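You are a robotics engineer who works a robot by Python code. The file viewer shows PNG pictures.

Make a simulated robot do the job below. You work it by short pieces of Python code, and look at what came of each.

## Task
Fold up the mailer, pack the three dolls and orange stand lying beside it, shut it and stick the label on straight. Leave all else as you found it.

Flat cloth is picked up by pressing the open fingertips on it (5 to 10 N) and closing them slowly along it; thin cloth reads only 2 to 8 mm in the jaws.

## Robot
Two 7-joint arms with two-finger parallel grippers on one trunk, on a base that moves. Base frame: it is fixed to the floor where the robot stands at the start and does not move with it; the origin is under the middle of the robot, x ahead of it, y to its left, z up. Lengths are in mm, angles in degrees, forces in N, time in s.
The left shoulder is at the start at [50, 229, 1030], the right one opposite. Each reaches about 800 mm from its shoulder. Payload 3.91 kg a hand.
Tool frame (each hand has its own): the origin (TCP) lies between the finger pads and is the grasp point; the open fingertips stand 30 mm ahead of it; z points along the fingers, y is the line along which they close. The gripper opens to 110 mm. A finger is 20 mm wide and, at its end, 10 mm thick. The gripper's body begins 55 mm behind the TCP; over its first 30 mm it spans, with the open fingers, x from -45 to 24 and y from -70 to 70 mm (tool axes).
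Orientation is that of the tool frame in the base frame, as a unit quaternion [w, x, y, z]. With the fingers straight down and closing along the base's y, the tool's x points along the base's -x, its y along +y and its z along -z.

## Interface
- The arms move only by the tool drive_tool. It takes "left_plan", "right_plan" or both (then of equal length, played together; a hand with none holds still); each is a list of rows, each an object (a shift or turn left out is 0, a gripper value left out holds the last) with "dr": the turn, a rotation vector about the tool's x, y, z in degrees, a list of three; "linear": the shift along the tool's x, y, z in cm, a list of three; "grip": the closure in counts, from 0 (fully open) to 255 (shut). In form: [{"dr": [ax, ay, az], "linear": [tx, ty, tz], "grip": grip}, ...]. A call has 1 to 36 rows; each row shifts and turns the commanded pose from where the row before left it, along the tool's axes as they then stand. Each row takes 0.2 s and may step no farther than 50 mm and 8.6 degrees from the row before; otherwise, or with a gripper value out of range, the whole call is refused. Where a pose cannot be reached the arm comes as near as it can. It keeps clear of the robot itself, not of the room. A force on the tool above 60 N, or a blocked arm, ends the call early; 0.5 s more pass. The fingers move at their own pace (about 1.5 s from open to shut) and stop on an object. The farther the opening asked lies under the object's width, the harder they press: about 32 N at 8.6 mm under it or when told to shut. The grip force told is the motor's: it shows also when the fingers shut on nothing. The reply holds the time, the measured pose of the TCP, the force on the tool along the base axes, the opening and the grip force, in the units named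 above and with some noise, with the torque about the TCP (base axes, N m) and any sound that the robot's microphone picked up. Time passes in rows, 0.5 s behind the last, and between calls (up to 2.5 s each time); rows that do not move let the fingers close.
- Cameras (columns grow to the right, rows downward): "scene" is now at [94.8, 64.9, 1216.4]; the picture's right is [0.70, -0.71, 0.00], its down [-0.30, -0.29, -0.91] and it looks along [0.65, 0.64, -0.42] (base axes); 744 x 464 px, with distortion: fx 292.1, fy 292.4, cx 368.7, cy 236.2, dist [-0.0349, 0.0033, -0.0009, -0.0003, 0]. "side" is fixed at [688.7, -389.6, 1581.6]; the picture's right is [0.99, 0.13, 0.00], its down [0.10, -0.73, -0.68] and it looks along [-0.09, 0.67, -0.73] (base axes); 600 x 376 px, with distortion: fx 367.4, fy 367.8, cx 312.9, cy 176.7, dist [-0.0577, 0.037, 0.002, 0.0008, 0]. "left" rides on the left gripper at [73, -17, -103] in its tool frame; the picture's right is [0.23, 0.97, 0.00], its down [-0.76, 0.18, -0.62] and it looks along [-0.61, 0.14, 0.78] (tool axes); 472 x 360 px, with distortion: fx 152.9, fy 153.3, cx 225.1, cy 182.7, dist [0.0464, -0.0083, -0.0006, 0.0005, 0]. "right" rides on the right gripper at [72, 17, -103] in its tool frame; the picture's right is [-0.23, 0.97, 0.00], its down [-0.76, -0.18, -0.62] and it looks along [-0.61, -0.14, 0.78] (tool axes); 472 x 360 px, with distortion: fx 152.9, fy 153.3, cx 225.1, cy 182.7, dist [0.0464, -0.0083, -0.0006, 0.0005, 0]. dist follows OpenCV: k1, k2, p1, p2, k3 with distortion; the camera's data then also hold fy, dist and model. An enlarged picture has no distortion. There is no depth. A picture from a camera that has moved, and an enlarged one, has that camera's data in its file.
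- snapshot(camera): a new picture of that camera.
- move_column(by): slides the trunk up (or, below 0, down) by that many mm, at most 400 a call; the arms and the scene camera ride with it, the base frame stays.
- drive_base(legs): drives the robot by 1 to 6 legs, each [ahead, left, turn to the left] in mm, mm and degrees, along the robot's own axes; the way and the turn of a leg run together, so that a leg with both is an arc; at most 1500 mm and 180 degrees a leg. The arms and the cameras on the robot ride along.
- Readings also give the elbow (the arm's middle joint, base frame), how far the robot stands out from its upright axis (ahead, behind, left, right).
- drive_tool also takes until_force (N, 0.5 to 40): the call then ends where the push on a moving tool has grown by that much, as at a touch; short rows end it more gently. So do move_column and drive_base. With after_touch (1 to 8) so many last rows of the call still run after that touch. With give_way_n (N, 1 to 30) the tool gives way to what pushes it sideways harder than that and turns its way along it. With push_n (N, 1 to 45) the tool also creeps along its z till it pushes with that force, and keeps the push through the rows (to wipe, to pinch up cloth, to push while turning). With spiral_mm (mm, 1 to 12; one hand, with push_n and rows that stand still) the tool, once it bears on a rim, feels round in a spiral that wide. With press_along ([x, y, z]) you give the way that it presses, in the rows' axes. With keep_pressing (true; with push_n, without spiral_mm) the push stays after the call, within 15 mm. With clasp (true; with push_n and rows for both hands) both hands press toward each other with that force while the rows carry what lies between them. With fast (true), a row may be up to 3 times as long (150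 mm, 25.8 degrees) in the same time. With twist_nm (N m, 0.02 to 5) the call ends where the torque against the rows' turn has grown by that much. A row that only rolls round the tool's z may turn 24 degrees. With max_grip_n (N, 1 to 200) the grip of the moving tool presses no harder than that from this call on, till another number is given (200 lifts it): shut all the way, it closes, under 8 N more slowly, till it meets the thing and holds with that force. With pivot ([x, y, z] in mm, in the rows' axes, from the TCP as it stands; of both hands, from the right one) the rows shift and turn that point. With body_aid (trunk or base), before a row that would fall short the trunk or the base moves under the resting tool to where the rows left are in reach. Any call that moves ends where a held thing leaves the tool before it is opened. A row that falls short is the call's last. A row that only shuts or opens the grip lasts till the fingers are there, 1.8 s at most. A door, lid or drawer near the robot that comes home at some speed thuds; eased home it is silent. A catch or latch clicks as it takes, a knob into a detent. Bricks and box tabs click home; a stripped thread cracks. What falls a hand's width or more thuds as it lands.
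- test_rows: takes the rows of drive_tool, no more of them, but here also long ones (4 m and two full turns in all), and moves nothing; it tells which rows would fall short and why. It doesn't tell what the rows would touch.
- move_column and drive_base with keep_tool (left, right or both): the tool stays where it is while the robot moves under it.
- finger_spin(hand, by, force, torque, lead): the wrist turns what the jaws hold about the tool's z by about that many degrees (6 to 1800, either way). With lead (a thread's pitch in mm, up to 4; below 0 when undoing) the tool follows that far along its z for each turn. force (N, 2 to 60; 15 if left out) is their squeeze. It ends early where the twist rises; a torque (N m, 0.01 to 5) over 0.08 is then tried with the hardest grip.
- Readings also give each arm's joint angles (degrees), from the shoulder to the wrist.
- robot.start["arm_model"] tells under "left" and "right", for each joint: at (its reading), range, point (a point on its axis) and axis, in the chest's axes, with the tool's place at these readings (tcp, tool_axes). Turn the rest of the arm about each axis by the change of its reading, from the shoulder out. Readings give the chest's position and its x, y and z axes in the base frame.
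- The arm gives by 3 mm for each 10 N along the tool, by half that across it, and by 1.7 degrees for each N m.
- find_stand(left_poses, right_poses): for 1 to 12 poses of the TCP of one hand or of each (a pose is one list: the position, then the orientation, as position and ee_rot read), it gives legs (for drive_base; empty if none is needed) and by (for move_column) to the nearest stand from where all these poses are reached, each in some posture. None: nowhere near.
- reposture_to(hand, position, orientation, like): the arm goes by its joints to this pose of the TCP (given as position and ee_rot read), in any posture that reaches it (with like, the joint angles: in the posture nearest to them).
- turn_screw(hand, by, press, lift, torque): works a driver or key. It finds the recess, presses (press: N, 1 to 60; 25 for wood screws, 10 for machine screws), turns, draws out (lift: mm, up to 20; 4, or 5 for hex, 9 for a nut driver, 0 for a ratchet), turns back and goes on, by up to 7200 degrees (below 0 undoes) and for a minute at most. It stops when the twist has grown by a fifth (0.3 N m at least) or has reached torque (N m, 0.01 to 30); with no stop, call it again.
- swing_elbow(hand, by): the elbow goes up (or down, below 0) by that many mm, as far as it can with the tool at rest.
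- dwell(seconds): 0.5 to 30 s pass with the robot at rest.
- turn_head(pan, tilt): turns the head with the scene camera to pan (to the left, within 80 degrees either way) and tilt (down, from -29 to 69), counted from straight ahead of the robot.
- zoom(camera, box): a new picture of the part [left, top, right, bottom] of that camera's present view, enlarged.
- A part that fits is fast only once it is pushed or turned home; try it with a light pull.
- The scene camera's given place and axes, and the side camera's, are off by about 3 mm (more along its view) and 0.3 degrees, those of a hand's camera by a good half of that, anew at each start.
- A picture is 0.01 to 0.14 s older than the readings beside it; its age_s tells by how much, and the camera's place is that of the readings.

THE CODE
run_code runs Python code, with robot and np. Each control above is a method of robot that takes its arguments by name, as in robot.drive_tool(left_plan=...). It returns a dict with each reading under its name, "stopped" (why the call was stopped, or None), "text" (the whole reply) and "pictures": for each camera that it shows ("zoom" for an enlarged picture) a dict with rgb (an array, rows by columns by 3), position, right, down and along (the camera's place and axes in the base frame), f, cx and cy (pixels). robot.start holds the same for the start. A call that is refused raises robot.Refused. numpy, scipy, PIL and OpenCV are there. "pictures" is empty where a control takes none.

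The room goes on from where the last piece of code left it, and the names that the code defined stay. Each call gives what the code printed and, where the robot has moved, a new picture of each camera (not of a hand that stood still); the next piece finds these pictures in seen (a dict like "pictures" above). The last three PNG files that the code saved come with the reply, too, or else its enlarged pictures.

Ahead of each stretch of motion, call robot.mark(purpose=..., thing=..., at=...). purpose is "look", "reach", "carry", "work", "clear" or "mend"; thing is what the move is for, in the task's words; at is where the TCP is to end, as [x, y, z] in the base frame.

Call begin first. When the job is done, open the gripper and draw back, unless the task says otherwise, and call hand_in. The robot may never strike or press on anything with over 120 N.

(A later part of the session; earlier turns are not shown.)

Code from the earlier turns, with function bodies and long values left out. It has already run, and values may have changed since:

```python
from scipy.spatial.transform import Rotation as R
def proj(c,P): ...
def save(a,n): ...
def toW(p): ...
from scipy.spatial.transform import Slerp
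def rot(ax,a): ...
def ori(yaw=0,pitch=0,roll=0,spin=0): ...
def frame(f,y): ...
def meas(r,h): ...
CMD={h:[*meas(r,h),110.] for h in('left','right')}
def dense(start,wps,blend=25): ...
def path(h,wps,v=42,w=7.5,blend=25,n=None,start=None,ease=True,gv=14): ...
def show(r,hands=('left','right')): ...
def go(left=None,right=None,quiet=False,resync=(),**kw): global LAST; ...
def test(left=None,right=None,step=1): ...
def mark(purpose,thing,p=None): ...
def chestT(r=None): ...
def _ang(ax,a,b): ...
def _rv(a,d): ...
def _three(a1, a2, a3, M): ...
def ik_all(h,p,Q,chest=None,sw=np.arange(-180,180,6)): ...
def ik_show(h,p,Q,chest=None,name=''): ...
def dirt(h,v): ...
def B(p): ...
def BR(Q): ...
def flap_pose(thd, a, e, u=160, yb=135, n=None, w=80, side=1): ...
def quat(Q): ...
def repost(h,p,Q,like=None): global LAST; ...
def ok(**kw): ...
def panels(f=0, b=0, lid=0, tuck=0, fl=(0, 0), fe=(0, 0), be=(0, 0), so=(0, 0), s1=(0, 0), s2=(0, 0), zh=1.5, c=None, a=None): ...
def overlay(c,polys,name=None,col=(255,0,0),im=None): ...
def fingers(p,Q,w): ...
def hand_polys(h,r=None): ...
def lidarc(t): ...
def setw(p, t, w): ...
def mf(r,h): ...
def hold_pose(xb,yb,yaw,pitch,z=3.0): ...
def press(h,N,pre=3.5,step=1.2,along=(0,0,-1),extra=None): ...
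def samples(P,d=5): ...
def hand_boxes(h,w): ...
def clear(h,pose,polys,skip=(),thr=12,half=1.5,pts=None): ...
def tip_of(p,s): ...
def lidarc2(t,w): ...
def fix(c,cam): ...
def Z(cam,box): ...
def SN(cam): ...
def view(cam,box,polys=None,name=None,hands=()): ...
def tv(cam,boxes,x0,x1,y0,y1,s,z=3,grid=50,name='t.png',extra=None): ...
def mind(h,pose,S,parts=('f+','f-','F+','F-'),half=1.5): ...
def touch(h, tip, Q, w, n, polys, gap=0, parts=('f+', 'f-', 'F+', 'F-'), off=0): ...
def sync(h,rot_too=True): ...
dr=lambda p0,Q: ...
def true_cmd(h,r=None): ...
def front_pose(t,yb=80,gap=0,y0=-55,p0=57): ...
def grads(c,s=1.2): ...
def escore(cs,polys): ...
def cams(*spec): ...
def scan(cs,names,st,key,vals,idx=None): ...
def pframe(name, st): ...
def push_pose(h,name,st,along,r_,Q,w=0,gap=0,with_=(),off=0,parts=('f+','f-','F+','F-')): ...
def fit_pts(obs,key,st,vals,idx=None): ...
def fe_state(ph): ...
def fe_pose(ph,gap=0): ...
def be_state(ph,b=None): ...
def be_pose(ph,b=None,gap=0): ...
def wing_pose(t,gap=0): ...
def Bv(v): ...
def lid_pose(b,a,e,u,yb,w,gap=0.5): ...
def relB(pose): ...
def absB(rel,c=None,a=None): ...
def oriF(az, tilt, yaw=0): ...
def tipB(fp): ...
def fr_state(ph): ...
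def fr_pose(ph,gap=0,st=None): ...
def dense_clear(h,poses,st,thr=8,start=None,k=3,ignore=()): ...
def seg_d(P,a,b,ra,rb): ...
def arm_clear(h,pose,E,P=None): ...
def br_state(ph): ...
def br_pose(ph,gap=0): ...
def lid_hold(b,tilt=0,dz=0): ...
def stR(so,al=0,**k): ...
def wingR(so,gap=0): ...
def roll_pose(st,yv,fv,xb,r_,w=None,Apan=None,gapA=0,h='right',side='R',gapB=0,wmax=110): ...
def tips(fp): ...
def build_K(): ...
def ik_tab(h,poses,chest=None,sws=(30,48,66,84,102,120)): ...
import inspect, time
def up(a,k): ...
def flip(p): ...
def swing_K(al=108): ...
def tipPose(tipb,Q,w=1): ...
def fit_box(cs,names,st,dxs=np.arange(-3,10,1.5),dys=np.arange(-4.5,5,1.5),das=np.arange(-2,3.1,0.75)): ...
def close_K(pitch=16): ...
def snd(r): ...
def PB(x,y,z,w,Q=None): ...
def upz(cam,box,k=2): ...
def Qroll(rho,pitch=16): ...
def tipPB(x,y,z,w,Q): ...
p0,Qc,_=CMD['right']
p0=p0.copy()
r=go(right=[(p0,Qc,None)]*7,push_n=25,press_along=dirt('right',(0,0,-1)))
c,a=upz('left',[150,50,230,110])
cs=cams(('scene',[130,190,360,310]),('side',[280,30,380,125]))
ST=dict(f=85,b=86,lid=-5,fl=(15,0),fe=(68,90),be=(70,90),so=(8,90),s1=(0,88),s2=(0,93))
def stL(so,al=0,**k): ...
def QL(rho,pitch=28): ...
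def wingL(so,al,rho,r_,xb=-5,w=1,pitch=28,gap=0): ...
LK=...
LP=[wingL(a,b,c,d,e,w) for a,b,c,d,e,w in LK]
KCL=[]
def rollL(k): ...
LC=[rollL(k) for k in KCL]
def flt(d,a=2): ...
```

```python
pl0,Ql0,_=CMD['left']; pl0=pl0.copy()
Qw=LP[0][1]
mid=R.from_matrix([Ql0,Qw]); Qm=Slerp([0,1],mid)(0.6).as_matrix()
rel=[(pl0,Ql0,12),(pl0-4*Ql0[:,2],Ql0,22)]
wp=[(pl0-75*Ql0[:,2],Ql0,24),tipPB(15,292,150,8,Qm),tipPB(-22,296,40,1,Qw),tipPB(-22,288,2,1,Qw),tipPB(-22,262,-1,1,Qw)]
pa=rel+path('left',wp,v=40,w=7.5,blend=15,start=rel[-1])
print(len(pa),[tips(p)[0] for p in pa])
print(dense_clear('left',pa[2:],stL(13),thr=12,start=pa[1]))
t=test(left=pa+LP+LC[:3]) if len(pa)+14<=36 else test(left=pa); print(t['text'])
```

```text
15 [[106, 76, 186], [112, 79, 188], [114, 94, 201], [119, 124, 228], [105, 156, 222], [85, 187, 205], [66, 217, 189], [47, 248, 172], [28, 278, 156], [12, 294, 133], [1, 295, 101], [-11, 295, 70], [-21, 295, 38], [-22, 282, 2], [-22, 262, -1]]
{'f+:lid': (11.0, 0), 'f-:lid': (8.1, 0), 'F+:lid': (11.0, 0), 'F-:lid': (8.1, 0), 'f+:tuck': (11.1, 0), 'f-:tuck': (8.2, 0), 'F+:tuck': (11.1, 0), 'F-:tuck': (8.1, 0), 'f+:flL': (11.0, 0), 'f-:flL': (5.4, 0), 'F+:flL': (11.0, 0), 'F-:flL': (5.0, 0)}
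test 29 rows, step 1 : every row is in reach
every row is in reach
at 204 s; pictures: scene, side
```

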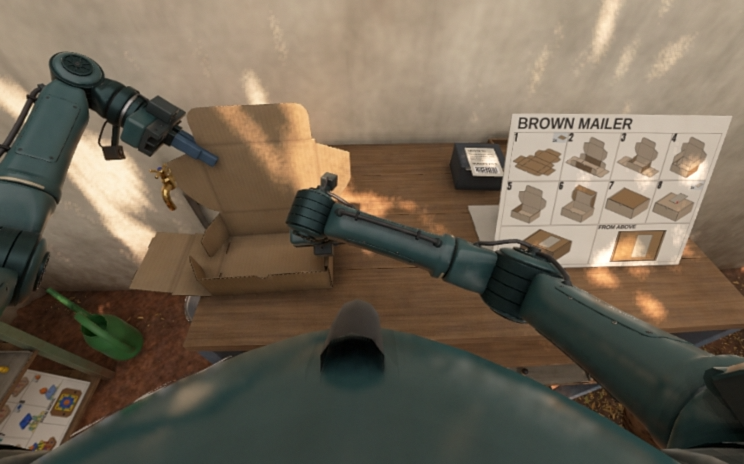

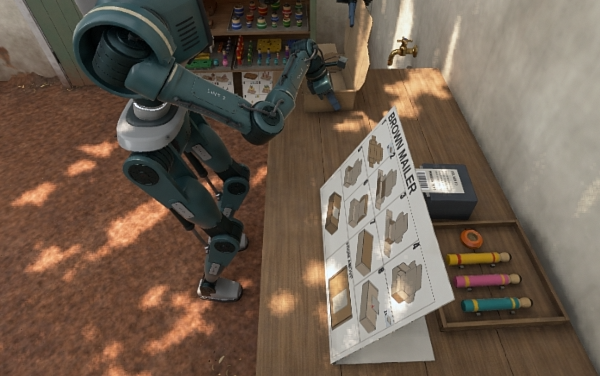

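```python
mark('reach','mailer: left side wall',pa[-1][0])
r=go(left=pa); print('stopped',r['stopped']); snd(r)
cs=cams(('scene',[130,80,380,310]),('side',[280,0,400,125]))
ST=stL(13); scan(cs,['lid','tuck','flR'],ST,'lid',np.arange(-16,8,1.)); scan(cs,['flL'],ST,'fl',np.arange(0,30,2.),0); scan(cs,['soL','spL','inL'],ST,'so',np.arange(0,24,1.5),0)
view('scene',[90,70,400,310],panels(**ST),'a.png'); view('side',[270,0,400,125],panels(**ST),'b.png')
```

```text
t 208.8 stopped: None
 left: p [-91.8 374.6  12.3] -cmd [-2.2 -1.9 -1.5] rot err [ 0.  -0.4 -0. ] F [ 0.1 -0.6  0.4] T [ 0.01  0.01 -0.05] w 0.1 gf 25.5 q [11, 62, -19, 55, 132, -81, -51] elb [-401.  409.  215.]
 right: p [-26.6 -26.   40.5] -cmd [-0.1  0.  -0.4] rot err [ 0.8 -1.8  0.5] F [-0.7 -5.2 21.8] T [0.27 1.18 0.09] w 10.6 gf 6.4 q [52, -1, -73, 81, 23, -90, -112] elb [-226. -302.  176.]
  | left joints allow a turn about the tool's z of: [120.0, -230.0]
  | stops so far: 1
stopped None
lid None best -3.0 score 67.4 median 47.3
fl 0 best 10.0 score 16.1 median 12.7
so 0 best 12.0 score 52.7 median 42.8
at 209 s; pictures: scene, left, side, a.png, b.png
```

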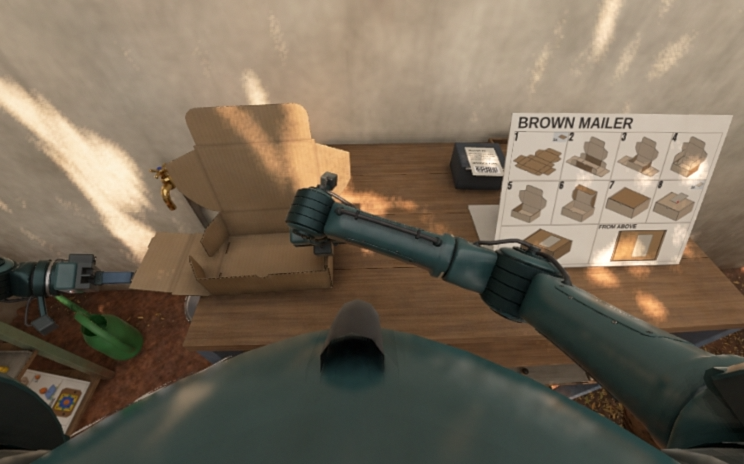

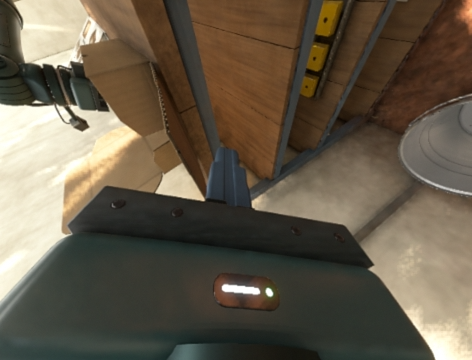

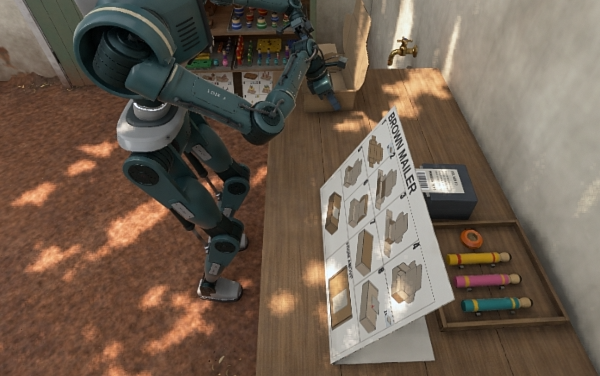

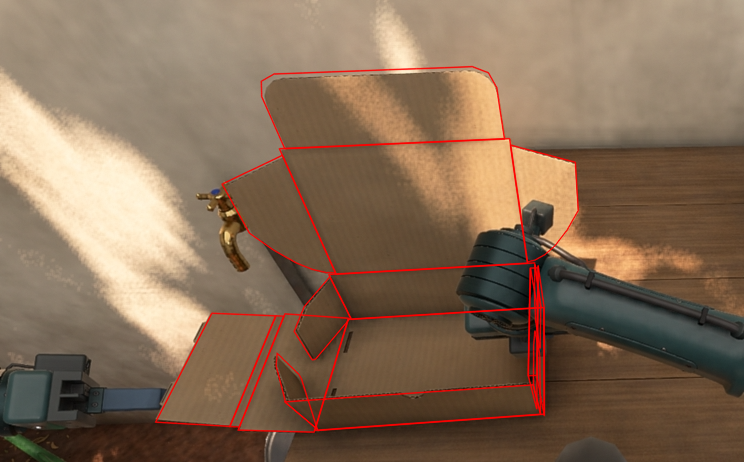

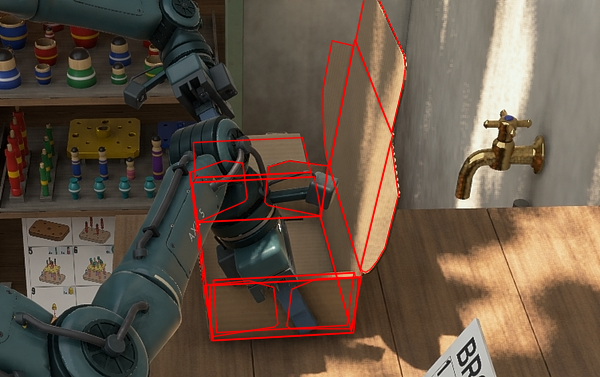

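```python
pr=path('left',LP,v=17,w=5,blend=4,gv=9); print(len(pr))
if ok(left=pr):
    mark('work','mailer: left side wall',pr[-1][0])
    r=go(left=pr); print('stopped',r['stopped']); snd(r)
pn=panels(**stL(90,92,lid=-3))
view('scene',[130,140,370,310],pn,'a.png'); save(Z('left',[120,40,340,220])['rgb'],'b.png'); save(Z('right',[0,120,200,300])['rgb'],'c.png')
```

```text
19
test 19 rows, step 1 : every row is in reach
t 213.0 stopped: None
 left: p [-46.6 203.8 100.2] -cmd [-1.8 -0.3  5.8] rot err [-0.6 -0.5 -0.2] F [-5.9  1.3 11. ] T [0.4  0.13 0.19] w 62.2 gf 0.0 q [23, 72, -34, 112, 78, -50, 27] elb [-389.  430.  271.]
 right: p [-25.1 -23.2  40.1] -cmd [ 1.4  2.8 -0.8] rot err [ 0.9 -1.8  0.5] F [ 2.1 -1.4 19.2] T [ 0.18  1.22 -0.06] w 10.7 gf 6.0 q [52, -1, -73, 81, 23, -90, -112] elb [-225. -298.  177.]
  | left joints allow a turn about the tool's z of: [200.0, -150.0]
  | stops so far: 1
stopped None
at 213 s; pictures: scene, left, side, a.png, b.png, c.png
```

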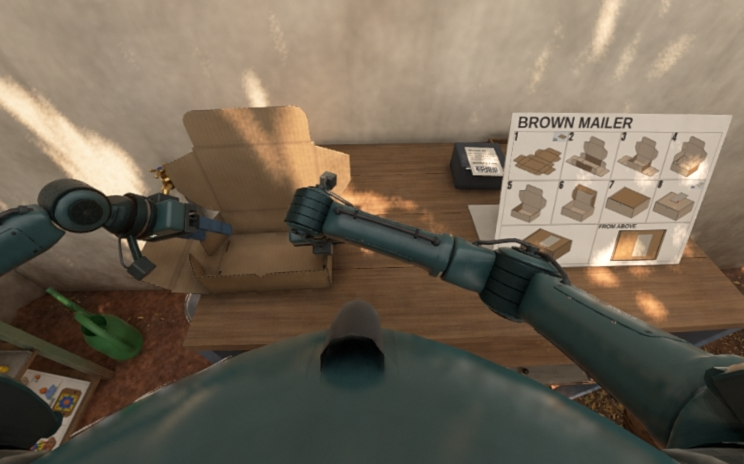

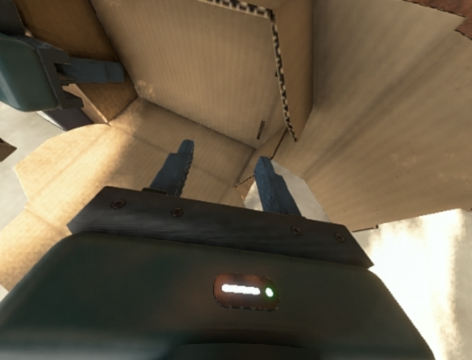

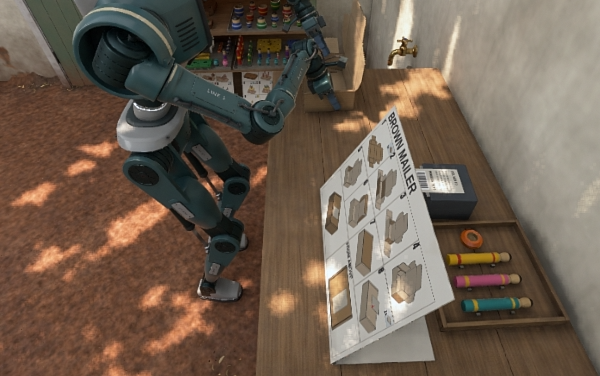

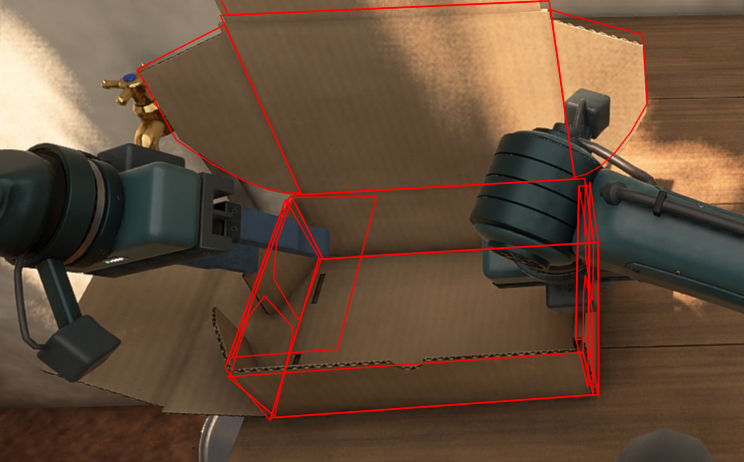

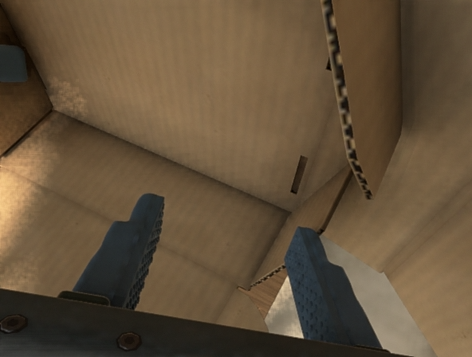

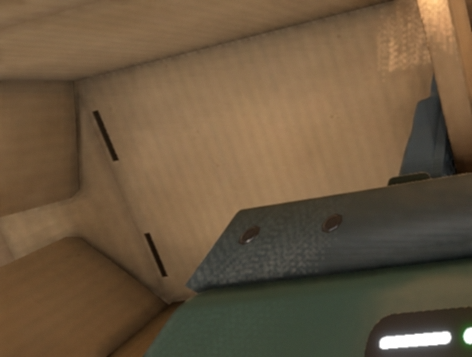

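```python
cs=cams(('scene',[120,190,300,310]),('left',[200,0,472,240]),('right',[0,120,200,330]))
ST=stL(14,0,lid=-3)
for _ in range(2):
    scan(cs,['soL'],ST,'so',np.arange(0,36,1.5),0); scan(cs,['inL'],ST,'s1',np.arange(-10,60,2.),0)
scan(cs,['feL'],ST,'fe',np.arange(50,96,2),0); scan(cs,['beL'],ST,'be',np.arange(50,96,2),0); scan(cs,['front'],ST,'f',np.arange(74,92,1)); scan(cs,['back'],ST,'b',np.arange(78,94,1))
pn=panels(**ST); view('scene',[120,190,300,310],pn,'a.png',hands=('left',)); view('left',[200,0,472,240],pn,'b.png'); view('right',[0,120,200,330],pn,'c.png')
```

```text
so 0 best 21.0 score 16.2 median 15.4
s1 0 best 6.0 score 10.0 median 8.3
so 0 best 21.0 score 16.2 median 15.4
s1 0 best 6.0 score 10.0 median 8.3
fe 0 best 64 score 16.0 median 9.3
be 0 best 72 score 16.6 median 10.9
f None best 86 score 23.8 median 18.0
b None best 86 score 27.9 median 26.4
at 213 s; pictures: a.png, b.png, c.png
```

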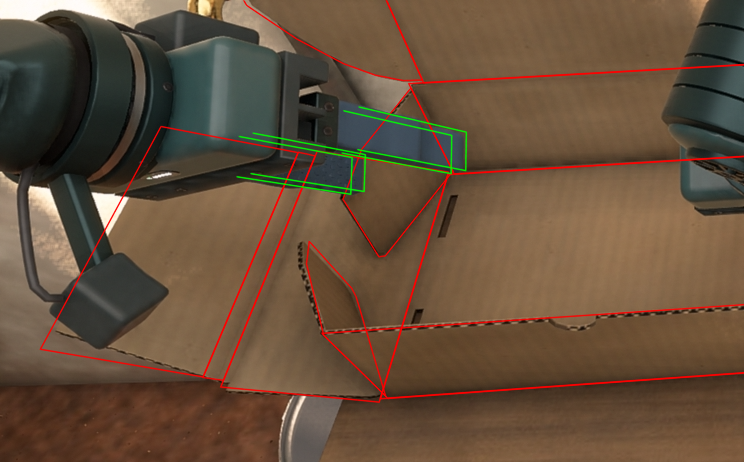

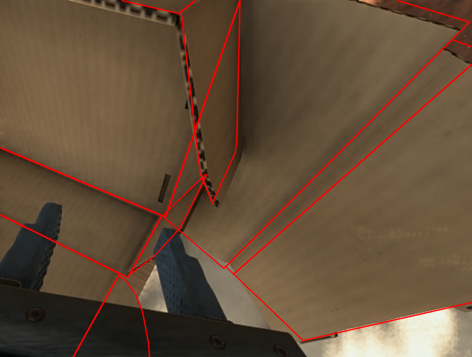

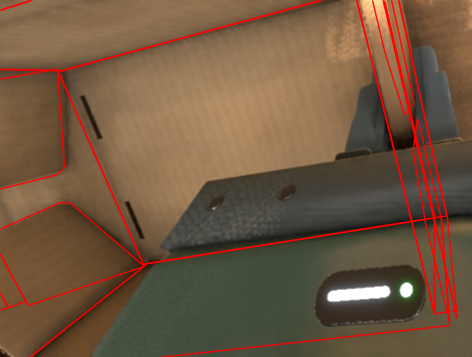

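```python
c=Z('scene',[120,190,300,310]); 
best=[]
for so in np.arange(4,30,1.):
    for al in np.arange(0,60,2.):
        pn=panels(**dict(ST,so=(so,90),s1=(al/2,88),s2=(al/2,93)))
        e=np.linalg.norm(proj(c,toW(pn['inL'][3:4]))[0]-[56,331])+np.linalg.norm(proj(c,toW(pn['soL'][3:4]))[0]-[224,391])
        best.append((e,so,al))
best.sort(); print(np.round(best[:4],1))
so,al=best[0][1:]; ST.update(so=(so,90),s1=(al/2,88),s2=(al/2,93))
pn=panels(**ST); view('scene',[120,190,300,310],pn,'a.png'); view('side',[280,20,380,100],pn,'b.png'); view('left',[200,0,472,260],pn,'c.png')
for n in('feL','beL'): print(n,[relB((p,np.eye(3),0))[0].round().tolist() for p in pn[n][:6]])
```

```text
[[ 5.5 14.  38. ]
 [ 6.2 15.  36. ]
 [ 6.6 13.  38. ]
 [ 6.7 14.  36. ]]
feL [[-76.0, 115.0, 4.0], [-15.0, 145.0, 8.0], [-12.0, 147.0, 12.0], [-15.0, 147.0, 59.0], [-38.0, 136.0, 70.0], [-81.0, 115.0, 70.0]]
beL [[76.0, 115.0, 4.0], [11.0, 136.0, 9.0], [8.0, 137.0, 12.0], [11.0, 137.0, 59.0], [36.0, 130.0, 70.0], [81.0, 115.0, 70.0]]
at 213 s; pictures: a.png, b.png, c.png
```

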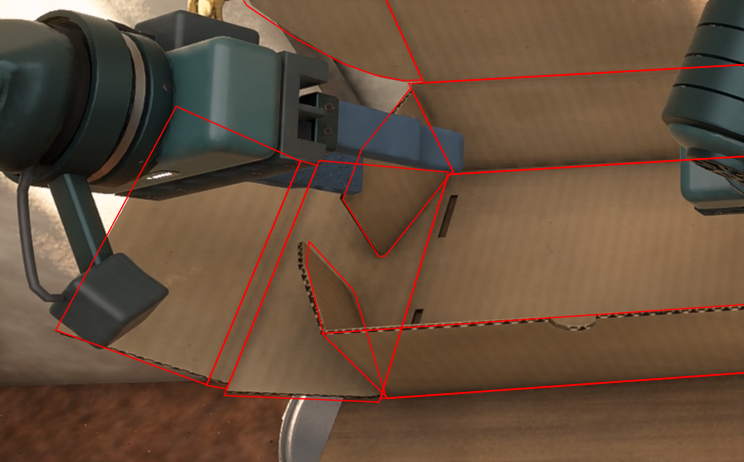

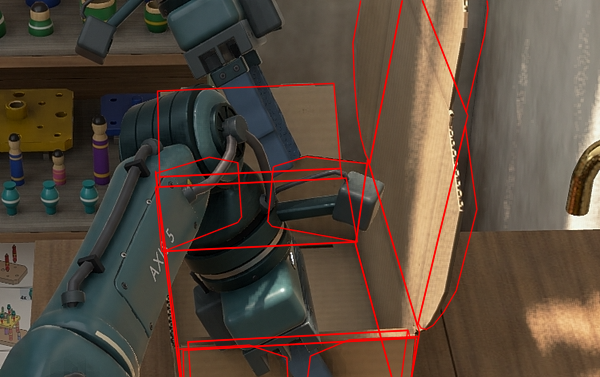

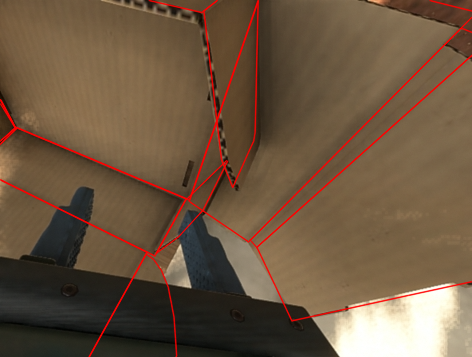

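```python
def stL(so,al=38,fe=None,be=None,**k):
    d=dict(f=85,b=86,lid=0,fl=(10,0),fe=(max(64,min(so,90)) if fe is None else fe,90),be=(max(72,min(so,90)) if be is None else be,90),so=(so,90),s1=(al/2,88),s2=(al/2,93)); d.update(k); return d
Qe=BR(rot('y',-9)@ori(yaw=-90))
pl0,Ql0,_=CMD['left']; pl0=pl0.copy()
wE=74
def eP(y,z): return tipPB(0.5,y,z,wE,Qe)
Qm=Slerp([0,1],R.from_matrix([Ql0,Qe]))(0.12).as_matrix()
wp=[(pl0+[-6,6,36],Qm,62),eP(158,100),eP(158,36)]
pa=path('left',wp,v=35,w=8,blend=12); print(len(pa),[tips(p) for p in pa[::2]])
print(dense_clear('left',pa[1:],stL(13),thr=12,start=pa[0]))
for y in (158,130,110,95,85,80):
    p=eP(y,36); out=[]
    for nm,key in(('feL','fe'),('beL','be')):
        for a in range(60,170):
            s=stL(21,**{key:a})
            if a>100 or y>120:
                pass
            o,ax,d,n=pframe(nm,s); cs_=np.array([[x,yy,z] for x in(-10,10) for yy in(-wE/2-10,-wE/2,wE/2,wE/2+10) for z in(30,3)])@p[1].T+p[0]
            rb=np.array([relB((q,np.eye(3),0))[0] for q in cs_]); cs_=cs_[(rb[:,0]<0) if key=='fe' else (rb[:,0]>0)]
            if ((cs_-o)@n).min()>1.5: break
        out.append(a)
    print(y,out,flt(clear('left',p,panels(**stL(21,fe=out[0],be=out[1])),thr=14)))
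print(ok(left=pa+[eP(80,36)]))
```

```text
15 [[[25, 130, 71], [9, 74, 94]], [[25, 139, 96], [-4, 85, 110]], [[28, 145, 99], [-14, 95, 107]], [[31, 150, 102], [-22, 109, 102]], [[34, 154, 103], [-29, 125, 98]], [[36, 156, 104], [-34, 142, 95]], [[37, 158, 91], [-36, 158, 79]], [[37, 158, 42], [-36, 158, 30]]]
{'f+:beL': (8.6, 0), 'f-:feL': (8.1, 12), 'F-:feL': (9.0, 13)}
158 [60, 60] {}
130 [86, 87] {'f-:feL': 0.4, 'F-:feL': -0.6, 'f+:beL': 0.8, 'F+:beL': -0.3}
110 [120, 119] {'f-:feL': 0.7, 'F-:feL': -2.8, 'f+:beL': 0.9, 'F+:beL': 0.4}
95 [138, 136] {'f-:feL': 1.7, 'F-:feL': -3.2, 'f+:beL': 0.8, 'F+:beL': 1.0}
85 [145, 144] {'f-:feL': 0.4, 'F-:feL': -4.2, 'f+:beL': 1.4}
80 [148, 147] {'f-:feL': 0.4, 'F-:feL': -3.8, 'f+:beL': 1.0}
test 16 rows, step 1 : every row is in reach
True
at 213 s; pictures: scene, side
```

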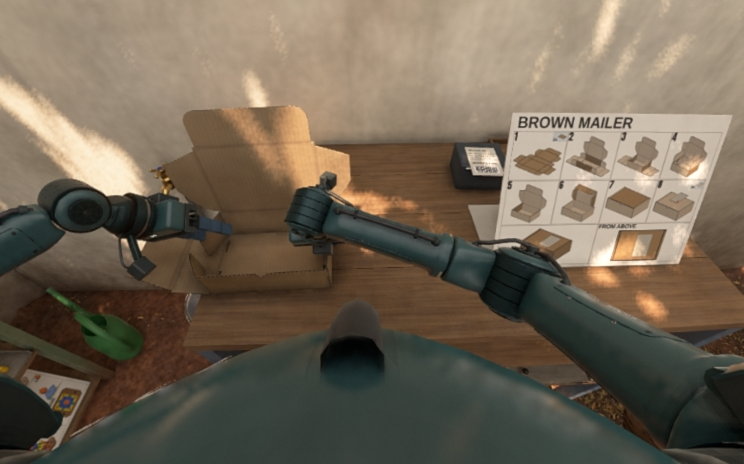

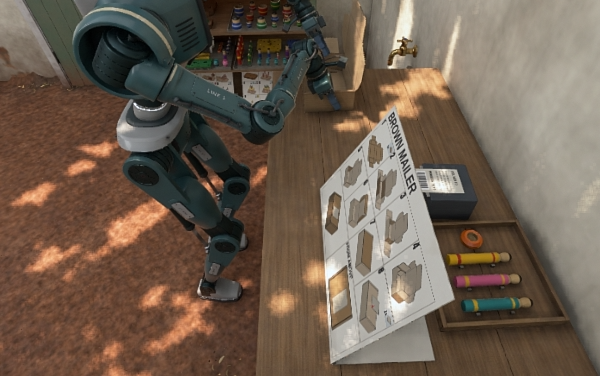

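```python
def eP(y,z): return tipPB(3,y,z,wE,Qe)
wp=[(pl0+[-6,6,36],Qm,62),eP(160,100),eP(160,37)]
pa=path('left',wp,v=35,w=8,blend=12)
mark('mend','mailer: left ears',eP(88,37)[0])
r=go(left=pa); print('stopped',r['stopped']); snd(r)
if not r['stopped'] and np.linalg.norm(r['left_force'])<3:
    ps=path('left',[eP(108,37)],v=18)
    r=go(left=ps); print('stopped',r['stopped'])
    if not r['stopped']:
        r=go(left=[eP(y,37) for y in (103,98,93,88)],until_force=5); print('stopped',r['stopped'], tips((meas(r,'left')[0],Qe,wE)))
pn=panels(**stL(21,fe=143,be=141))
view('scene',[120,170,320,310],pn,'a.png'); view('left',[60,0,400,260],pn,'b.png')
```

```text
t 216.5 stopped: None
 left: p [-57.2 249.9  66.8] -cmd [-1.6 -1.2  0.2] rot err [-0.  -0.1 -0.1] F [-0.  -0.1 -0.5] T [0.01 0.01 0.  ] w 74.2 gf 0.1 q [42, 64, -50, 105, 65, -83, -51] elb [-340.  408.  258.]
 right: p [-25.1 -23.2  40. ] -cmd [ 1.4  2.8 -0.9] rot err [ 0.9 -1.8  0.5] F [ 0.4 -2.  20.5] T [0.25 1.18 0.02] w 10.7 gf 5.8 q [52, -1, -73, 81, 23, -90, -112] elb [-224. -301.  177.]
  | left joints allow a turn about the tool's z of: [120.0, -250.0]
  | stops so far: 1
stopped None
t 217.7 stopped: None
 left: p [-54.5 198.8  66.7] -cmd [-1.4 -0.3  0.1] rot err [-0.1  0.  -0. ] F [ 1.5  2.  -1.2] T [ 0.03 -0.05  0.  ] w 74.2 gf 0.0 q [44, 57, -52, 107, 61, -88, -44] elb [-317.  388.  240.]
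 right: p [-25.1 -23.2  40. ] -cmd [ 1.4  2.8 -0.9] rot err [ 0.9 -1.8  0.5] F [ 0.1 -2.9 20.3] T [0.2  1.12 0.01] w 10.7 gf 5.4 q [52, -1, -73, 81, 23, -90, -112] elb [-224. -301.  177.]
  | left joints allow a turn about the tool's z of: [130.0, -240.0]
  | stops so far: 1
stopped None
t 218.9 stopped: None
 left: p [-52.5 178.4  66.8] -cmd [-0.4 -0.7  0.2] rot err [-0.  -0.1 -0.1] F [0.6 2.  0.9] T [-0.01 -0.03 -0.02] w 73.6 gf 0.1 q [45, 54, -52, 107, 59, -90, -42] elb [-306.  376.  234.]
 right: p [-25.2 -23.2  39.9] -cmd [ 1.3  2.8 -1. ] rot err [ 0.9 -1.8  0.5] F [-0.1 -2.  22.2] T [0.26 1.17 0.03] w 10.7 gf 5.9 q [52, -1, -73, 81, 23, -90, -112] elb [-224. -301.  177.]
  | left joints allow a turn about the tool's z of: [130.0, -240.0]
  | stops so far: 1
stopped None [[39, 87, 43], [-34, 87, 31]]
at 219 s; pictures: scene, left, side, a.png, b.png
```

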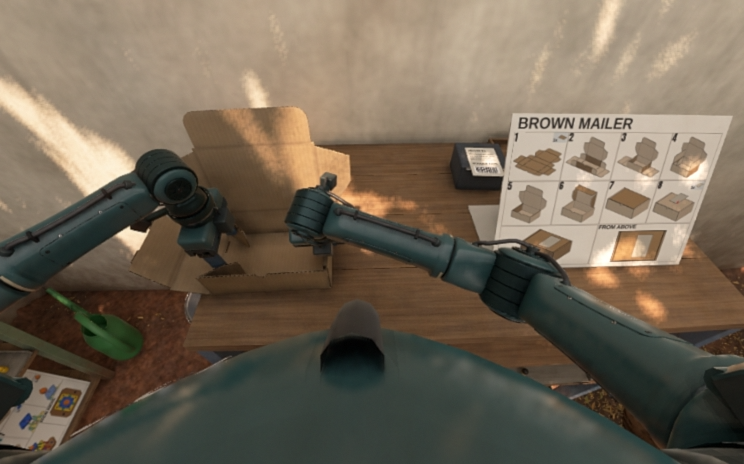

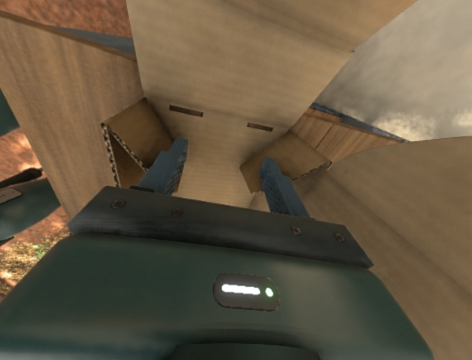

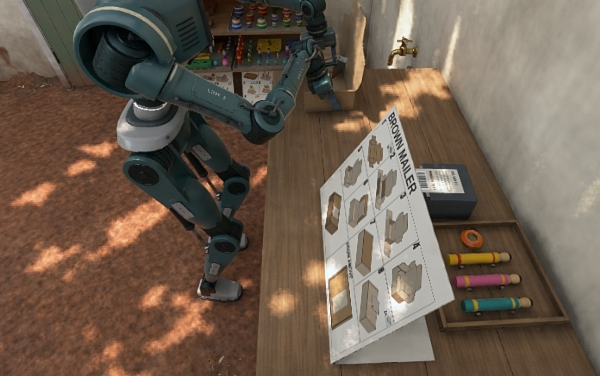

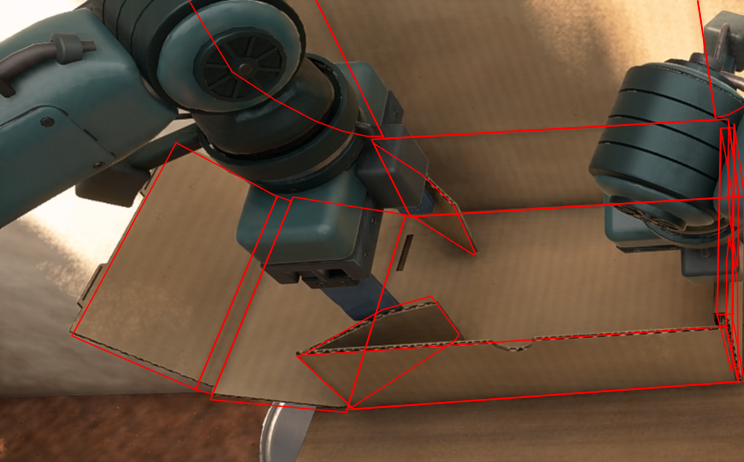

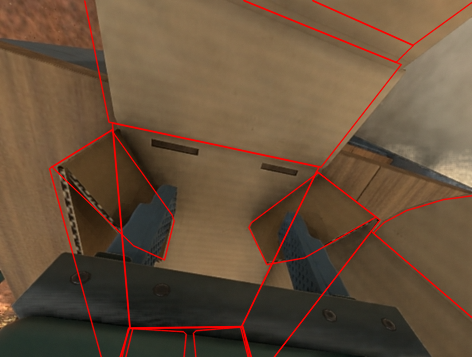

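```python
def QL2(rho,pitch,yaw=0): return rot('z',yaw)@rot('y',-pitch)@ori(roll=-rho)
def stM(so,al=38,**k): return stL(so,al,fe=max(84,min(so,90)),be=max(84,min(so,90)),**k)
def aPose(so,rho,pitch,yaw,r_,xb,w,gap=0,al=38):
    Q=BR(QL2(rho,pitch,yaw)); return push_pose('left','soL',stM(so,al),xb,r_,Q,w=w,gap=gap,with_=('spL','inL'),off=w/2+5,parts=('f+','F+'))
AK=[(20,66,8,14,56,0,110),(32,66,8,14,55,0,110),(45,66,9,13,54,2,110),(58,67,10,12,54,4,110),(70,68,11,11,54,6,110),(81,68,12,10,54,8,110),(90,68,12,9,54,10,108),(90.5,68,13,8,54,11,72)]
AP=[aPose(*k) for k in AK]
for k,p in zip(AK,AP):
    for al in (30,48): print(k[0],al,round(p[2]),tips(p),flt(clear('left',p,panels(**stM(k[0],al)),thr=15),12))
KM=[]
for al,rho,rr,pt,yw,xb in((58,55,45,16,6,2),(76,42,46,20,4,7),(93,29,46,25,2,12)):
    Q=QL2(rho,pt,yw); KM.append((stM(90.5,al),Q[:,1],Q[:,2],xb,rr,None,['soL']))
MP=[rollL(k) for k in KM]
KCL=[]
for al,rho,rr,xb in((108,19,47,15),(122,16,50,18),(136,12,53,21),(150,8,56,23),(162,4,57,25),(170,1,56,26)):
    Q=QL(rho); KCL.append((stM(90.5,al),Q[:,1],Q[:,2],xb,rr,None,['soL']))
LC=[rollL(k) for k in KCL]
for k,p in zip(KM+KCL[:2],MP+LC[:2]): print(k[0]['s1'][0]*2,round(p[2],1),tips(p),flt(clear('left',p,panels(**k[0]),thr=15)))
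ik_tab('left',AP[::2]+MP,sws=(54,78))
```

```text
20 30 110 [[0, 172, 18], [-3, 126, 117]] {'f+:soL': 0.0, 'F+:soL': 6.6, 'f+:spL': -0.0, 'F+:spL': 2.0, 'f+:inL': 1.6, 'F+:inL': 2.0, 'body:inL': -8.1}
20 48 110 [[0, 172, 18], [-3, 126, 117]] {'f+:soL': 0.0, 'F+:soL': 6.6, 'f+:spL': -0.0, 'F+:spL': 3.3, 'f+:inL': 2.9, 'F+:inL': 3.3, 'body:inL': 1.7}
32 30 110 [[0, 167, 30], [-3, 120, 129]] {'f+:soL': 0.1, 'F+:soL': 7.7, 'f+:spL': 1.7, 'F+:spL': 5.3, 'f+:inL': 5.0, 'F+:inL': 5.5, 'body:inL': -1.5}
32 48 110 [[0, 167, 30], [-3, 120, 129]] {'f+:soL': 0.1, 'F+:soL': 7.7, 'f+:spL': 1.7, 'F+:spL': 6.0, 'f+:inL': 6.2, 'F+:inL': 6.8, 'body:inL': 13.3}
45 30 110 [[2, 160, 40], [-3, 113, 139]] {'f+:soL': 0.2, 'F+:soL': 10.8, 'f+:spL': 4.9, 'F+:spL': 10.4, 'f+:inL': 9.9, 'F+:inL': 11.3, 'body:inL': 10.6}
45 48 110 [[2, 160, 40], [-3, 113, 139]] {'f+:soL': 0.2, 'F+:soL': 10.8, 'f+:spL': 4.9, 'F+:spL': 10.8, 'f+:inL': 10.9}
58 30 110 [[4, 151, 48], [-5, 105, 148]] {'f+:soL': 0.3, 'f+:spL': 7.4}
58 48 110 [[4, 151, 48], [-5, 105, 148]] {'f+:soL': 0.3, 'f+:spL': 7.4}
70 30 110 [[5, 141, 55], [-6, 96, 155]] {'f+:soL': -0.4, 'f+:spL': 8.3}
70 48 110 [[5, 141, 55], [-6, 96, 155]] {'f+:soL': -0.4, 'f+:spL': 8.3}
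81 30 110 [[7, 131, 59], [-6, 86, 158]] {'f+:feL': 7.6, 'f+:beL': 6.4, 'f+:soL': -0.1, 'f+:spL': 9.0}
81 48 110 [[7, 131, 59], [-6, 86, 158]] {'f+:feL': 7.6, 'f+:beL': 6.4, 'f+:soL': -0.1, 'f+:spL': 9.0}
90 30 108 [[9, 122, 60], [-5, 79, 158]] {'f+:feL': 8.4, 'f+:beL': 4.9, 'f+:soL': 0.8, 'f+:spL': 9.4}
90 48 108 [[9, 122, 60], [-5, 79, 158]] {'f+:feL': 8.4, 'f+:beL': 4.9, 'f+:soL': 0.8, 'f+:spL': 9.4}
90.5 30 72 [[10, 121, 60], [-1, 92, 125]] {'f+:feL': 8.9, 'f+:beL': 4.1, 'f+:soL': 0.5, 'f+:spL': 9.1, 'f-:inL': -1.0}
90.5 48 72 [[10, 121, 60], [-1, 92, 125]] {'f+:feL': 8.9, 'f+:beL': 4.1, 'f+:soL': 0.5, 'f+:spL': 9.1}
58.0 66.3 [[14, 121, 52], [3, 82, 104]] {'f+:soL': 0.7, 'f-:inL': 0.2}
76.0 61.8 [[19, 121, 54], [8, 74, 93]] {'f+:soL': 0.0, 'f-:inL': 1.2}
93.0 57.1 [[23, 120, 56], [13, 70, 81]] {'f+:soL': 0.5, 'f-:inL': 1.7}
108.0 54.2 [[24, 120, 53], [16, 69, 69]] {'f+:soL': 0.1, 'f-:inL': 0.1}
122.0 53.4 [[26, 120, 42], [19, 69, 55]] {'f+:soL': 0.1, 'f-:inL': 0.3}
 0 d=488  | j6+1:       --      ; -46,  66, 169; | j6-1:  112, -79,  -1; 133, -66, -10;
 1 d=474  | j6+1:       --      ; -46,  65, 171; | j6-1:  113, -79,   1; 133, -65,  -8;
 2 d=468  | j6+1:       --      ; -44,  64, 170; | j6-1:  115, -78,   0; 135, -64,  -9;
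 3 d=464  | j6+1:       --      ; -44,  63, 169; | j6-1:  115, -77,   0; 135, -63, -10;
 4 d=451  | j6+1:       --      ;      --      ; | j6-1:  101, -75,   2; 120, -59,  -4;
 5 d=419  | j6+1:  -92,  73,-169; -77,  55,-171; | j6-1:   87, -73,  10; 102, -55,   8;
 6 d=386  | j6+1: -109,  73,-161; -98,  53,-155; | j6-1:   70, -73,  18;  81, -53,  24;
at 219 s; pictures: none, as the robot has not moved
```

```python
AK=[(20,78,8,14,56,0,110),(32,75,8,14,55,0,110),(45,71,9,13,54,2,110),(58,69,10,12,54,4,110),(70,68,11,11,54,6,110),(81,68,12,10,54,8,110),(90,68,12,9,54,10,108),(90.5,68,13,8,54,11,72)]
AP=[aPose(*k) for k in AK]
for k,p in zip(AK[:3],AP):
    print(k[0],tips(p),flt(clear('left',p,panels(**stM(k[0],32)),thr=15),3))
QA=AP[0][1]
def aTip(x,y,z,Q=QA,w=110): return (B([x,y,z])-30*Q[:,2]-Q[:,1]*w/2,Q,w)
sl=Slerp([0,1],R.from_matrix([Qe,QA]))
wp=[eP(100,60),eP(112,104),(B([-8,190,178]),sl(0.35).as_matrix(),90),(B([-10,268,150]),sl(0.8).as_matrix(),110),aTip(-8,266,30),aTip(-5,235,6),aTip(-1,180,6)]
pa=[eP(83,37),eP(78,37),eP(78,37)]; pa+=path('left',wp,v=40,w=8,blend=18,start=pa[-1])
print(len(pa)); print([tips(p) for p in pa[3::2]])
print(dense_clear('left',pa[6:],stM(21),thr=14,start=pa[5])); print(dense_clear('left',pa[6:],stM(17,30),thr=10,start=pa[5]))
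print(ok(left=pa+AP[::2]+MP))
```

```text
20 [[0, 173, 19], [-9, 147, 126]] {'f+:soL': 0.1, 'f+:spL': 1.4, 'body:inL': 0.6}
32 [[0, 168, 30], [-8, 137, 135]] {'f+:soL': 0.2, 'body:inL': 8.5}
45 [[2, 160, 40], [-6, 122, 143]] {'f+:soL': 0.2}
24
[[[40, 91, 57], [-34, 91, 45]], [[39, 121, 112], [-36, 117, 103]], [[36, 151, 124], [-43, 133, 126]], [[32, 181, 134], [-48, 149, 151]], [[27, 207, 131], [-48, 164, 165]], [[23, 228, 118], [-44, 178, 171]], [[17, 247, 104], [-36, 195, 177]], [[11, 262, 88], [-27, 214, 180]], [[-1, 266, 52], [-20, 231, 154]], [[-5, 238, 10], [-14, 212, 117]], [[-1, 180, 6], [-10, 154, 113]]]
{'body:inL': (10.1, 17)}
{'body:inL': (0.4, 17)}
test 31 rows, step 1 : every row is in reach
True
at 219 s; pictures: scene, side
```

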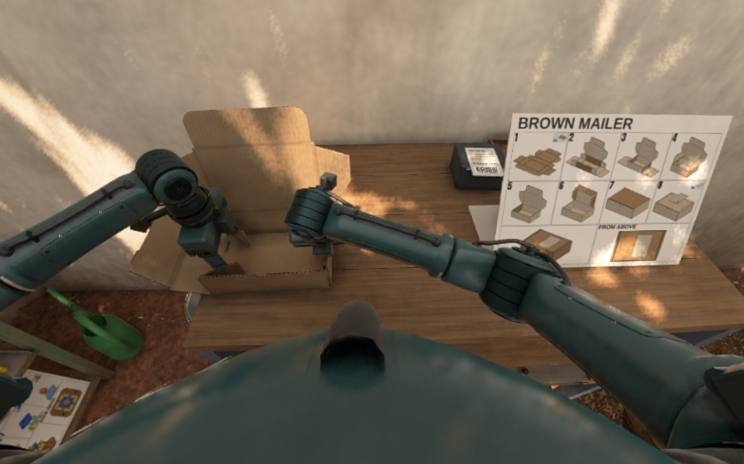

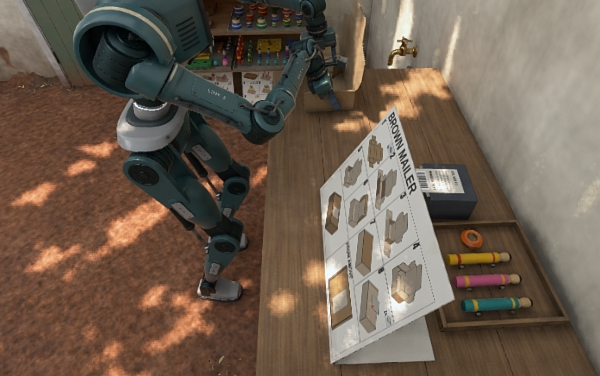

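```python
r=go(left=pa[:2],until_force=4); print('stopped',r['stopped'])
if not r['stopped']:
    mark('mend','mailer: left side wall',pa[-1][0])
    r=go(left=pa[3:]); print('stopped',r['stopped']); snd(r)
cs=cams(('scene',[120,190,300,310]),('right',[0,120,200,330]),('left',[60,0,400,260]))
ST=stM(20)
scan(cs,['feL'],ST,'fe',np.arange(60,110,2),0); scan(cs,['beL'],ST,'be',np.arange(60,110,2),0); scan(cs,['lid','flL','flR'],ST,'lid',np.arange(-10,8,1.))
pn=panels(**ST); view('scene',[100,170,320,310],pn,'a.png',hands=('left',)); view('left',[60,0,400,260],pn,'b.png')
```

```text
t 219.8 stopped: None
 left: p [-53.6 168.4  67.3] -cmd [-2.  -0.8  0.7] rot err [-0.  -0.1 -0.1] F [ 1.6  1.6 -0.1] T [0.   0.02 0.05] w 73.6 gf 0.1 q [45, 53, -53, 108, 59, -90, -41] elb [-301.  374.  229.]
 right: p [-25.2 -23.2  39.9] -cmd [ 1.3  2.8 -1. ] rot err [ 0.9 -1.8  0.5] F [ 0.4 -1.9 20.5] T [0.25 1.21 0.04] w 10.7 gf 5.8 q [52, -1, -73, 81, 23, -90, -112] elb [-224. -301.  177.]
  | left joints allow a turn about the tool's z of: [130.0, -240.0]
  | stops so far: 1
stopped None
t 224.4 stopped: None
 left: p [-70.3 284.2  65.9] -cmd [-1.3 -1.6  0.4] rot err [ 0.2 -0.1  0.3] F [-0.8  0.2 -0.1] T [-0.01 -0.01  0.  ] w 109.9 gf 0.0 q [8, 58, -15, 68, 143, -78, -22] elb [-406.  401.  192.]
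 right: p [-25.2 -23.2  39.9] -cmd [ 1.3  2.8 -1. ] rot err [ 0.9 -1.8  0.5] F [ 0.3 -1.9 20.4] T [0.24 1.19 0.04] w 10.6 gf 5.5 q [52, -1, -73, 81, 23, -90, -112] elb [-223. -299.  177.]
  | left joints allow a turn about the tool's z of: [160.0, -200.0]
  | stops so far: 1
stopped None
fe 0 best 82 score 20.1 median 13.8
be 0 best 82 score 15.0 median 11.2
lid None best 2.0 score 36.1 median 29.6
at 224 s; pictures: scene, left, side, a.png, b.png
```

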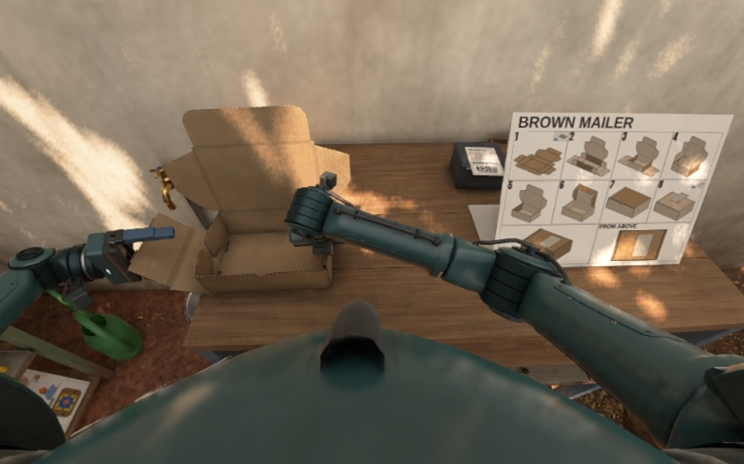

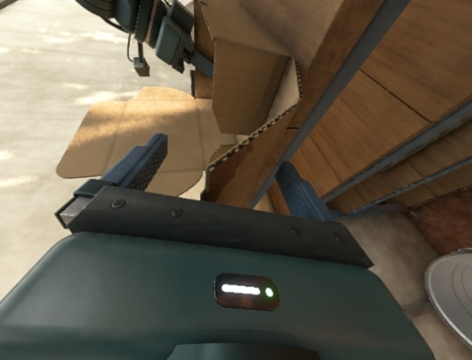

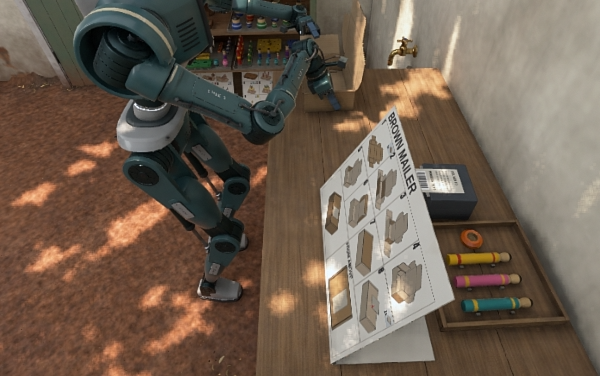

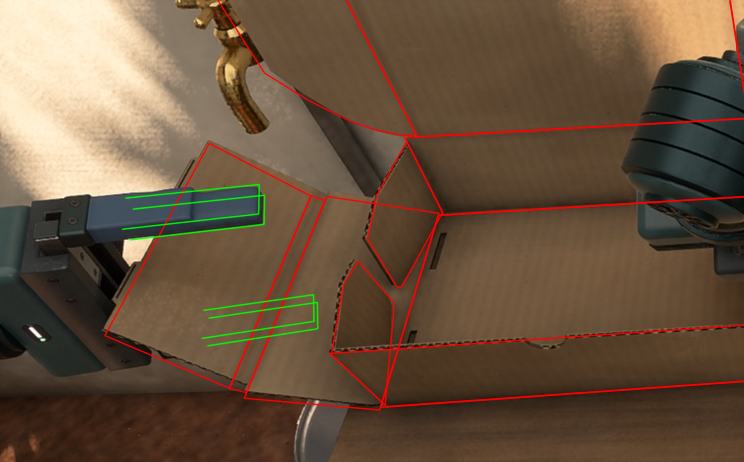

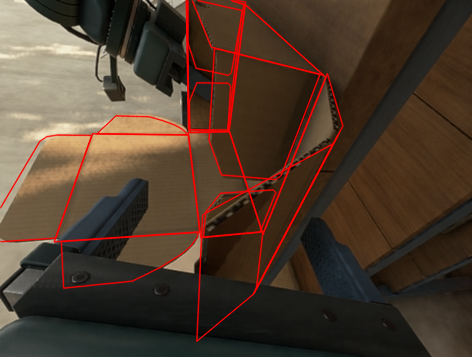

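```python
pr=path('left',AP[:7],v=13,w=4,blend=4,gv=9); print(len(pr),[tips(p)[0] for p in pr])
mark('work','mailer: left side wall',pr[-1][0])
k=6
if ok(left=pr):
    r=go(left=pr[:k]); print('stopped',r['stopped']); snd(r)
ta=np.array(tips(tuple(CMD['left']))[0]); so=np.degrees(np.arctan2(ta[2]-1.5,ta[1]-119.1))+1.5; print(so)
pn=panels(**stM(so,lid=2)); view('scene',[120,130,320,310],pn,'a.png'); view('right',[0,80,200,330],pn,'b.png'); save(Z('side',[290,10,380,80])['rgb'],'c.png')
```

```text
9 [[-1, 177, 11], [0, 172, 21], [0, 168, 29], [1, 163, 37], [2, 156, 44], [4, 148, 50], [6, 139, 55], [8, 128, 59], [9, 122, 60]]
test 9 rows, step 1 : every row is in reach
t 226.0 stopped: None
 left: p [-63.3 242.5 110.3] -cmd [-1.3 -2.2 -1. ] rot err [ 0.  -0.3 -0.2] F [ 0.4  1.3 -1.1] T [ 0.05 -0.03 -0.03] w 110.0 gf 0.1 q [6, 66, -15, 87, 137, -65, -10] elb [-413.  421.  231.]
 right: p [-25.3 -23.2  39.8] -cmd [ 1.2  2.8 -1.1] rot err [ 0.8 -2.   0.5] F [ 0.2 -1.3 20.6] T [0.28 1.27 0.06] w 10.6 gf 5.6 q [52, -1, -73, 81, 23, -90, -112] elb [-223. -299.  177.]
  | left joints allow a turn about the tool's z of: [170.0, -200.0]
  | stops so far: 1
stopped None
60.710288435372696
at 226 s; pictures: scene, left, side, a.png, b.png, c.png
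```

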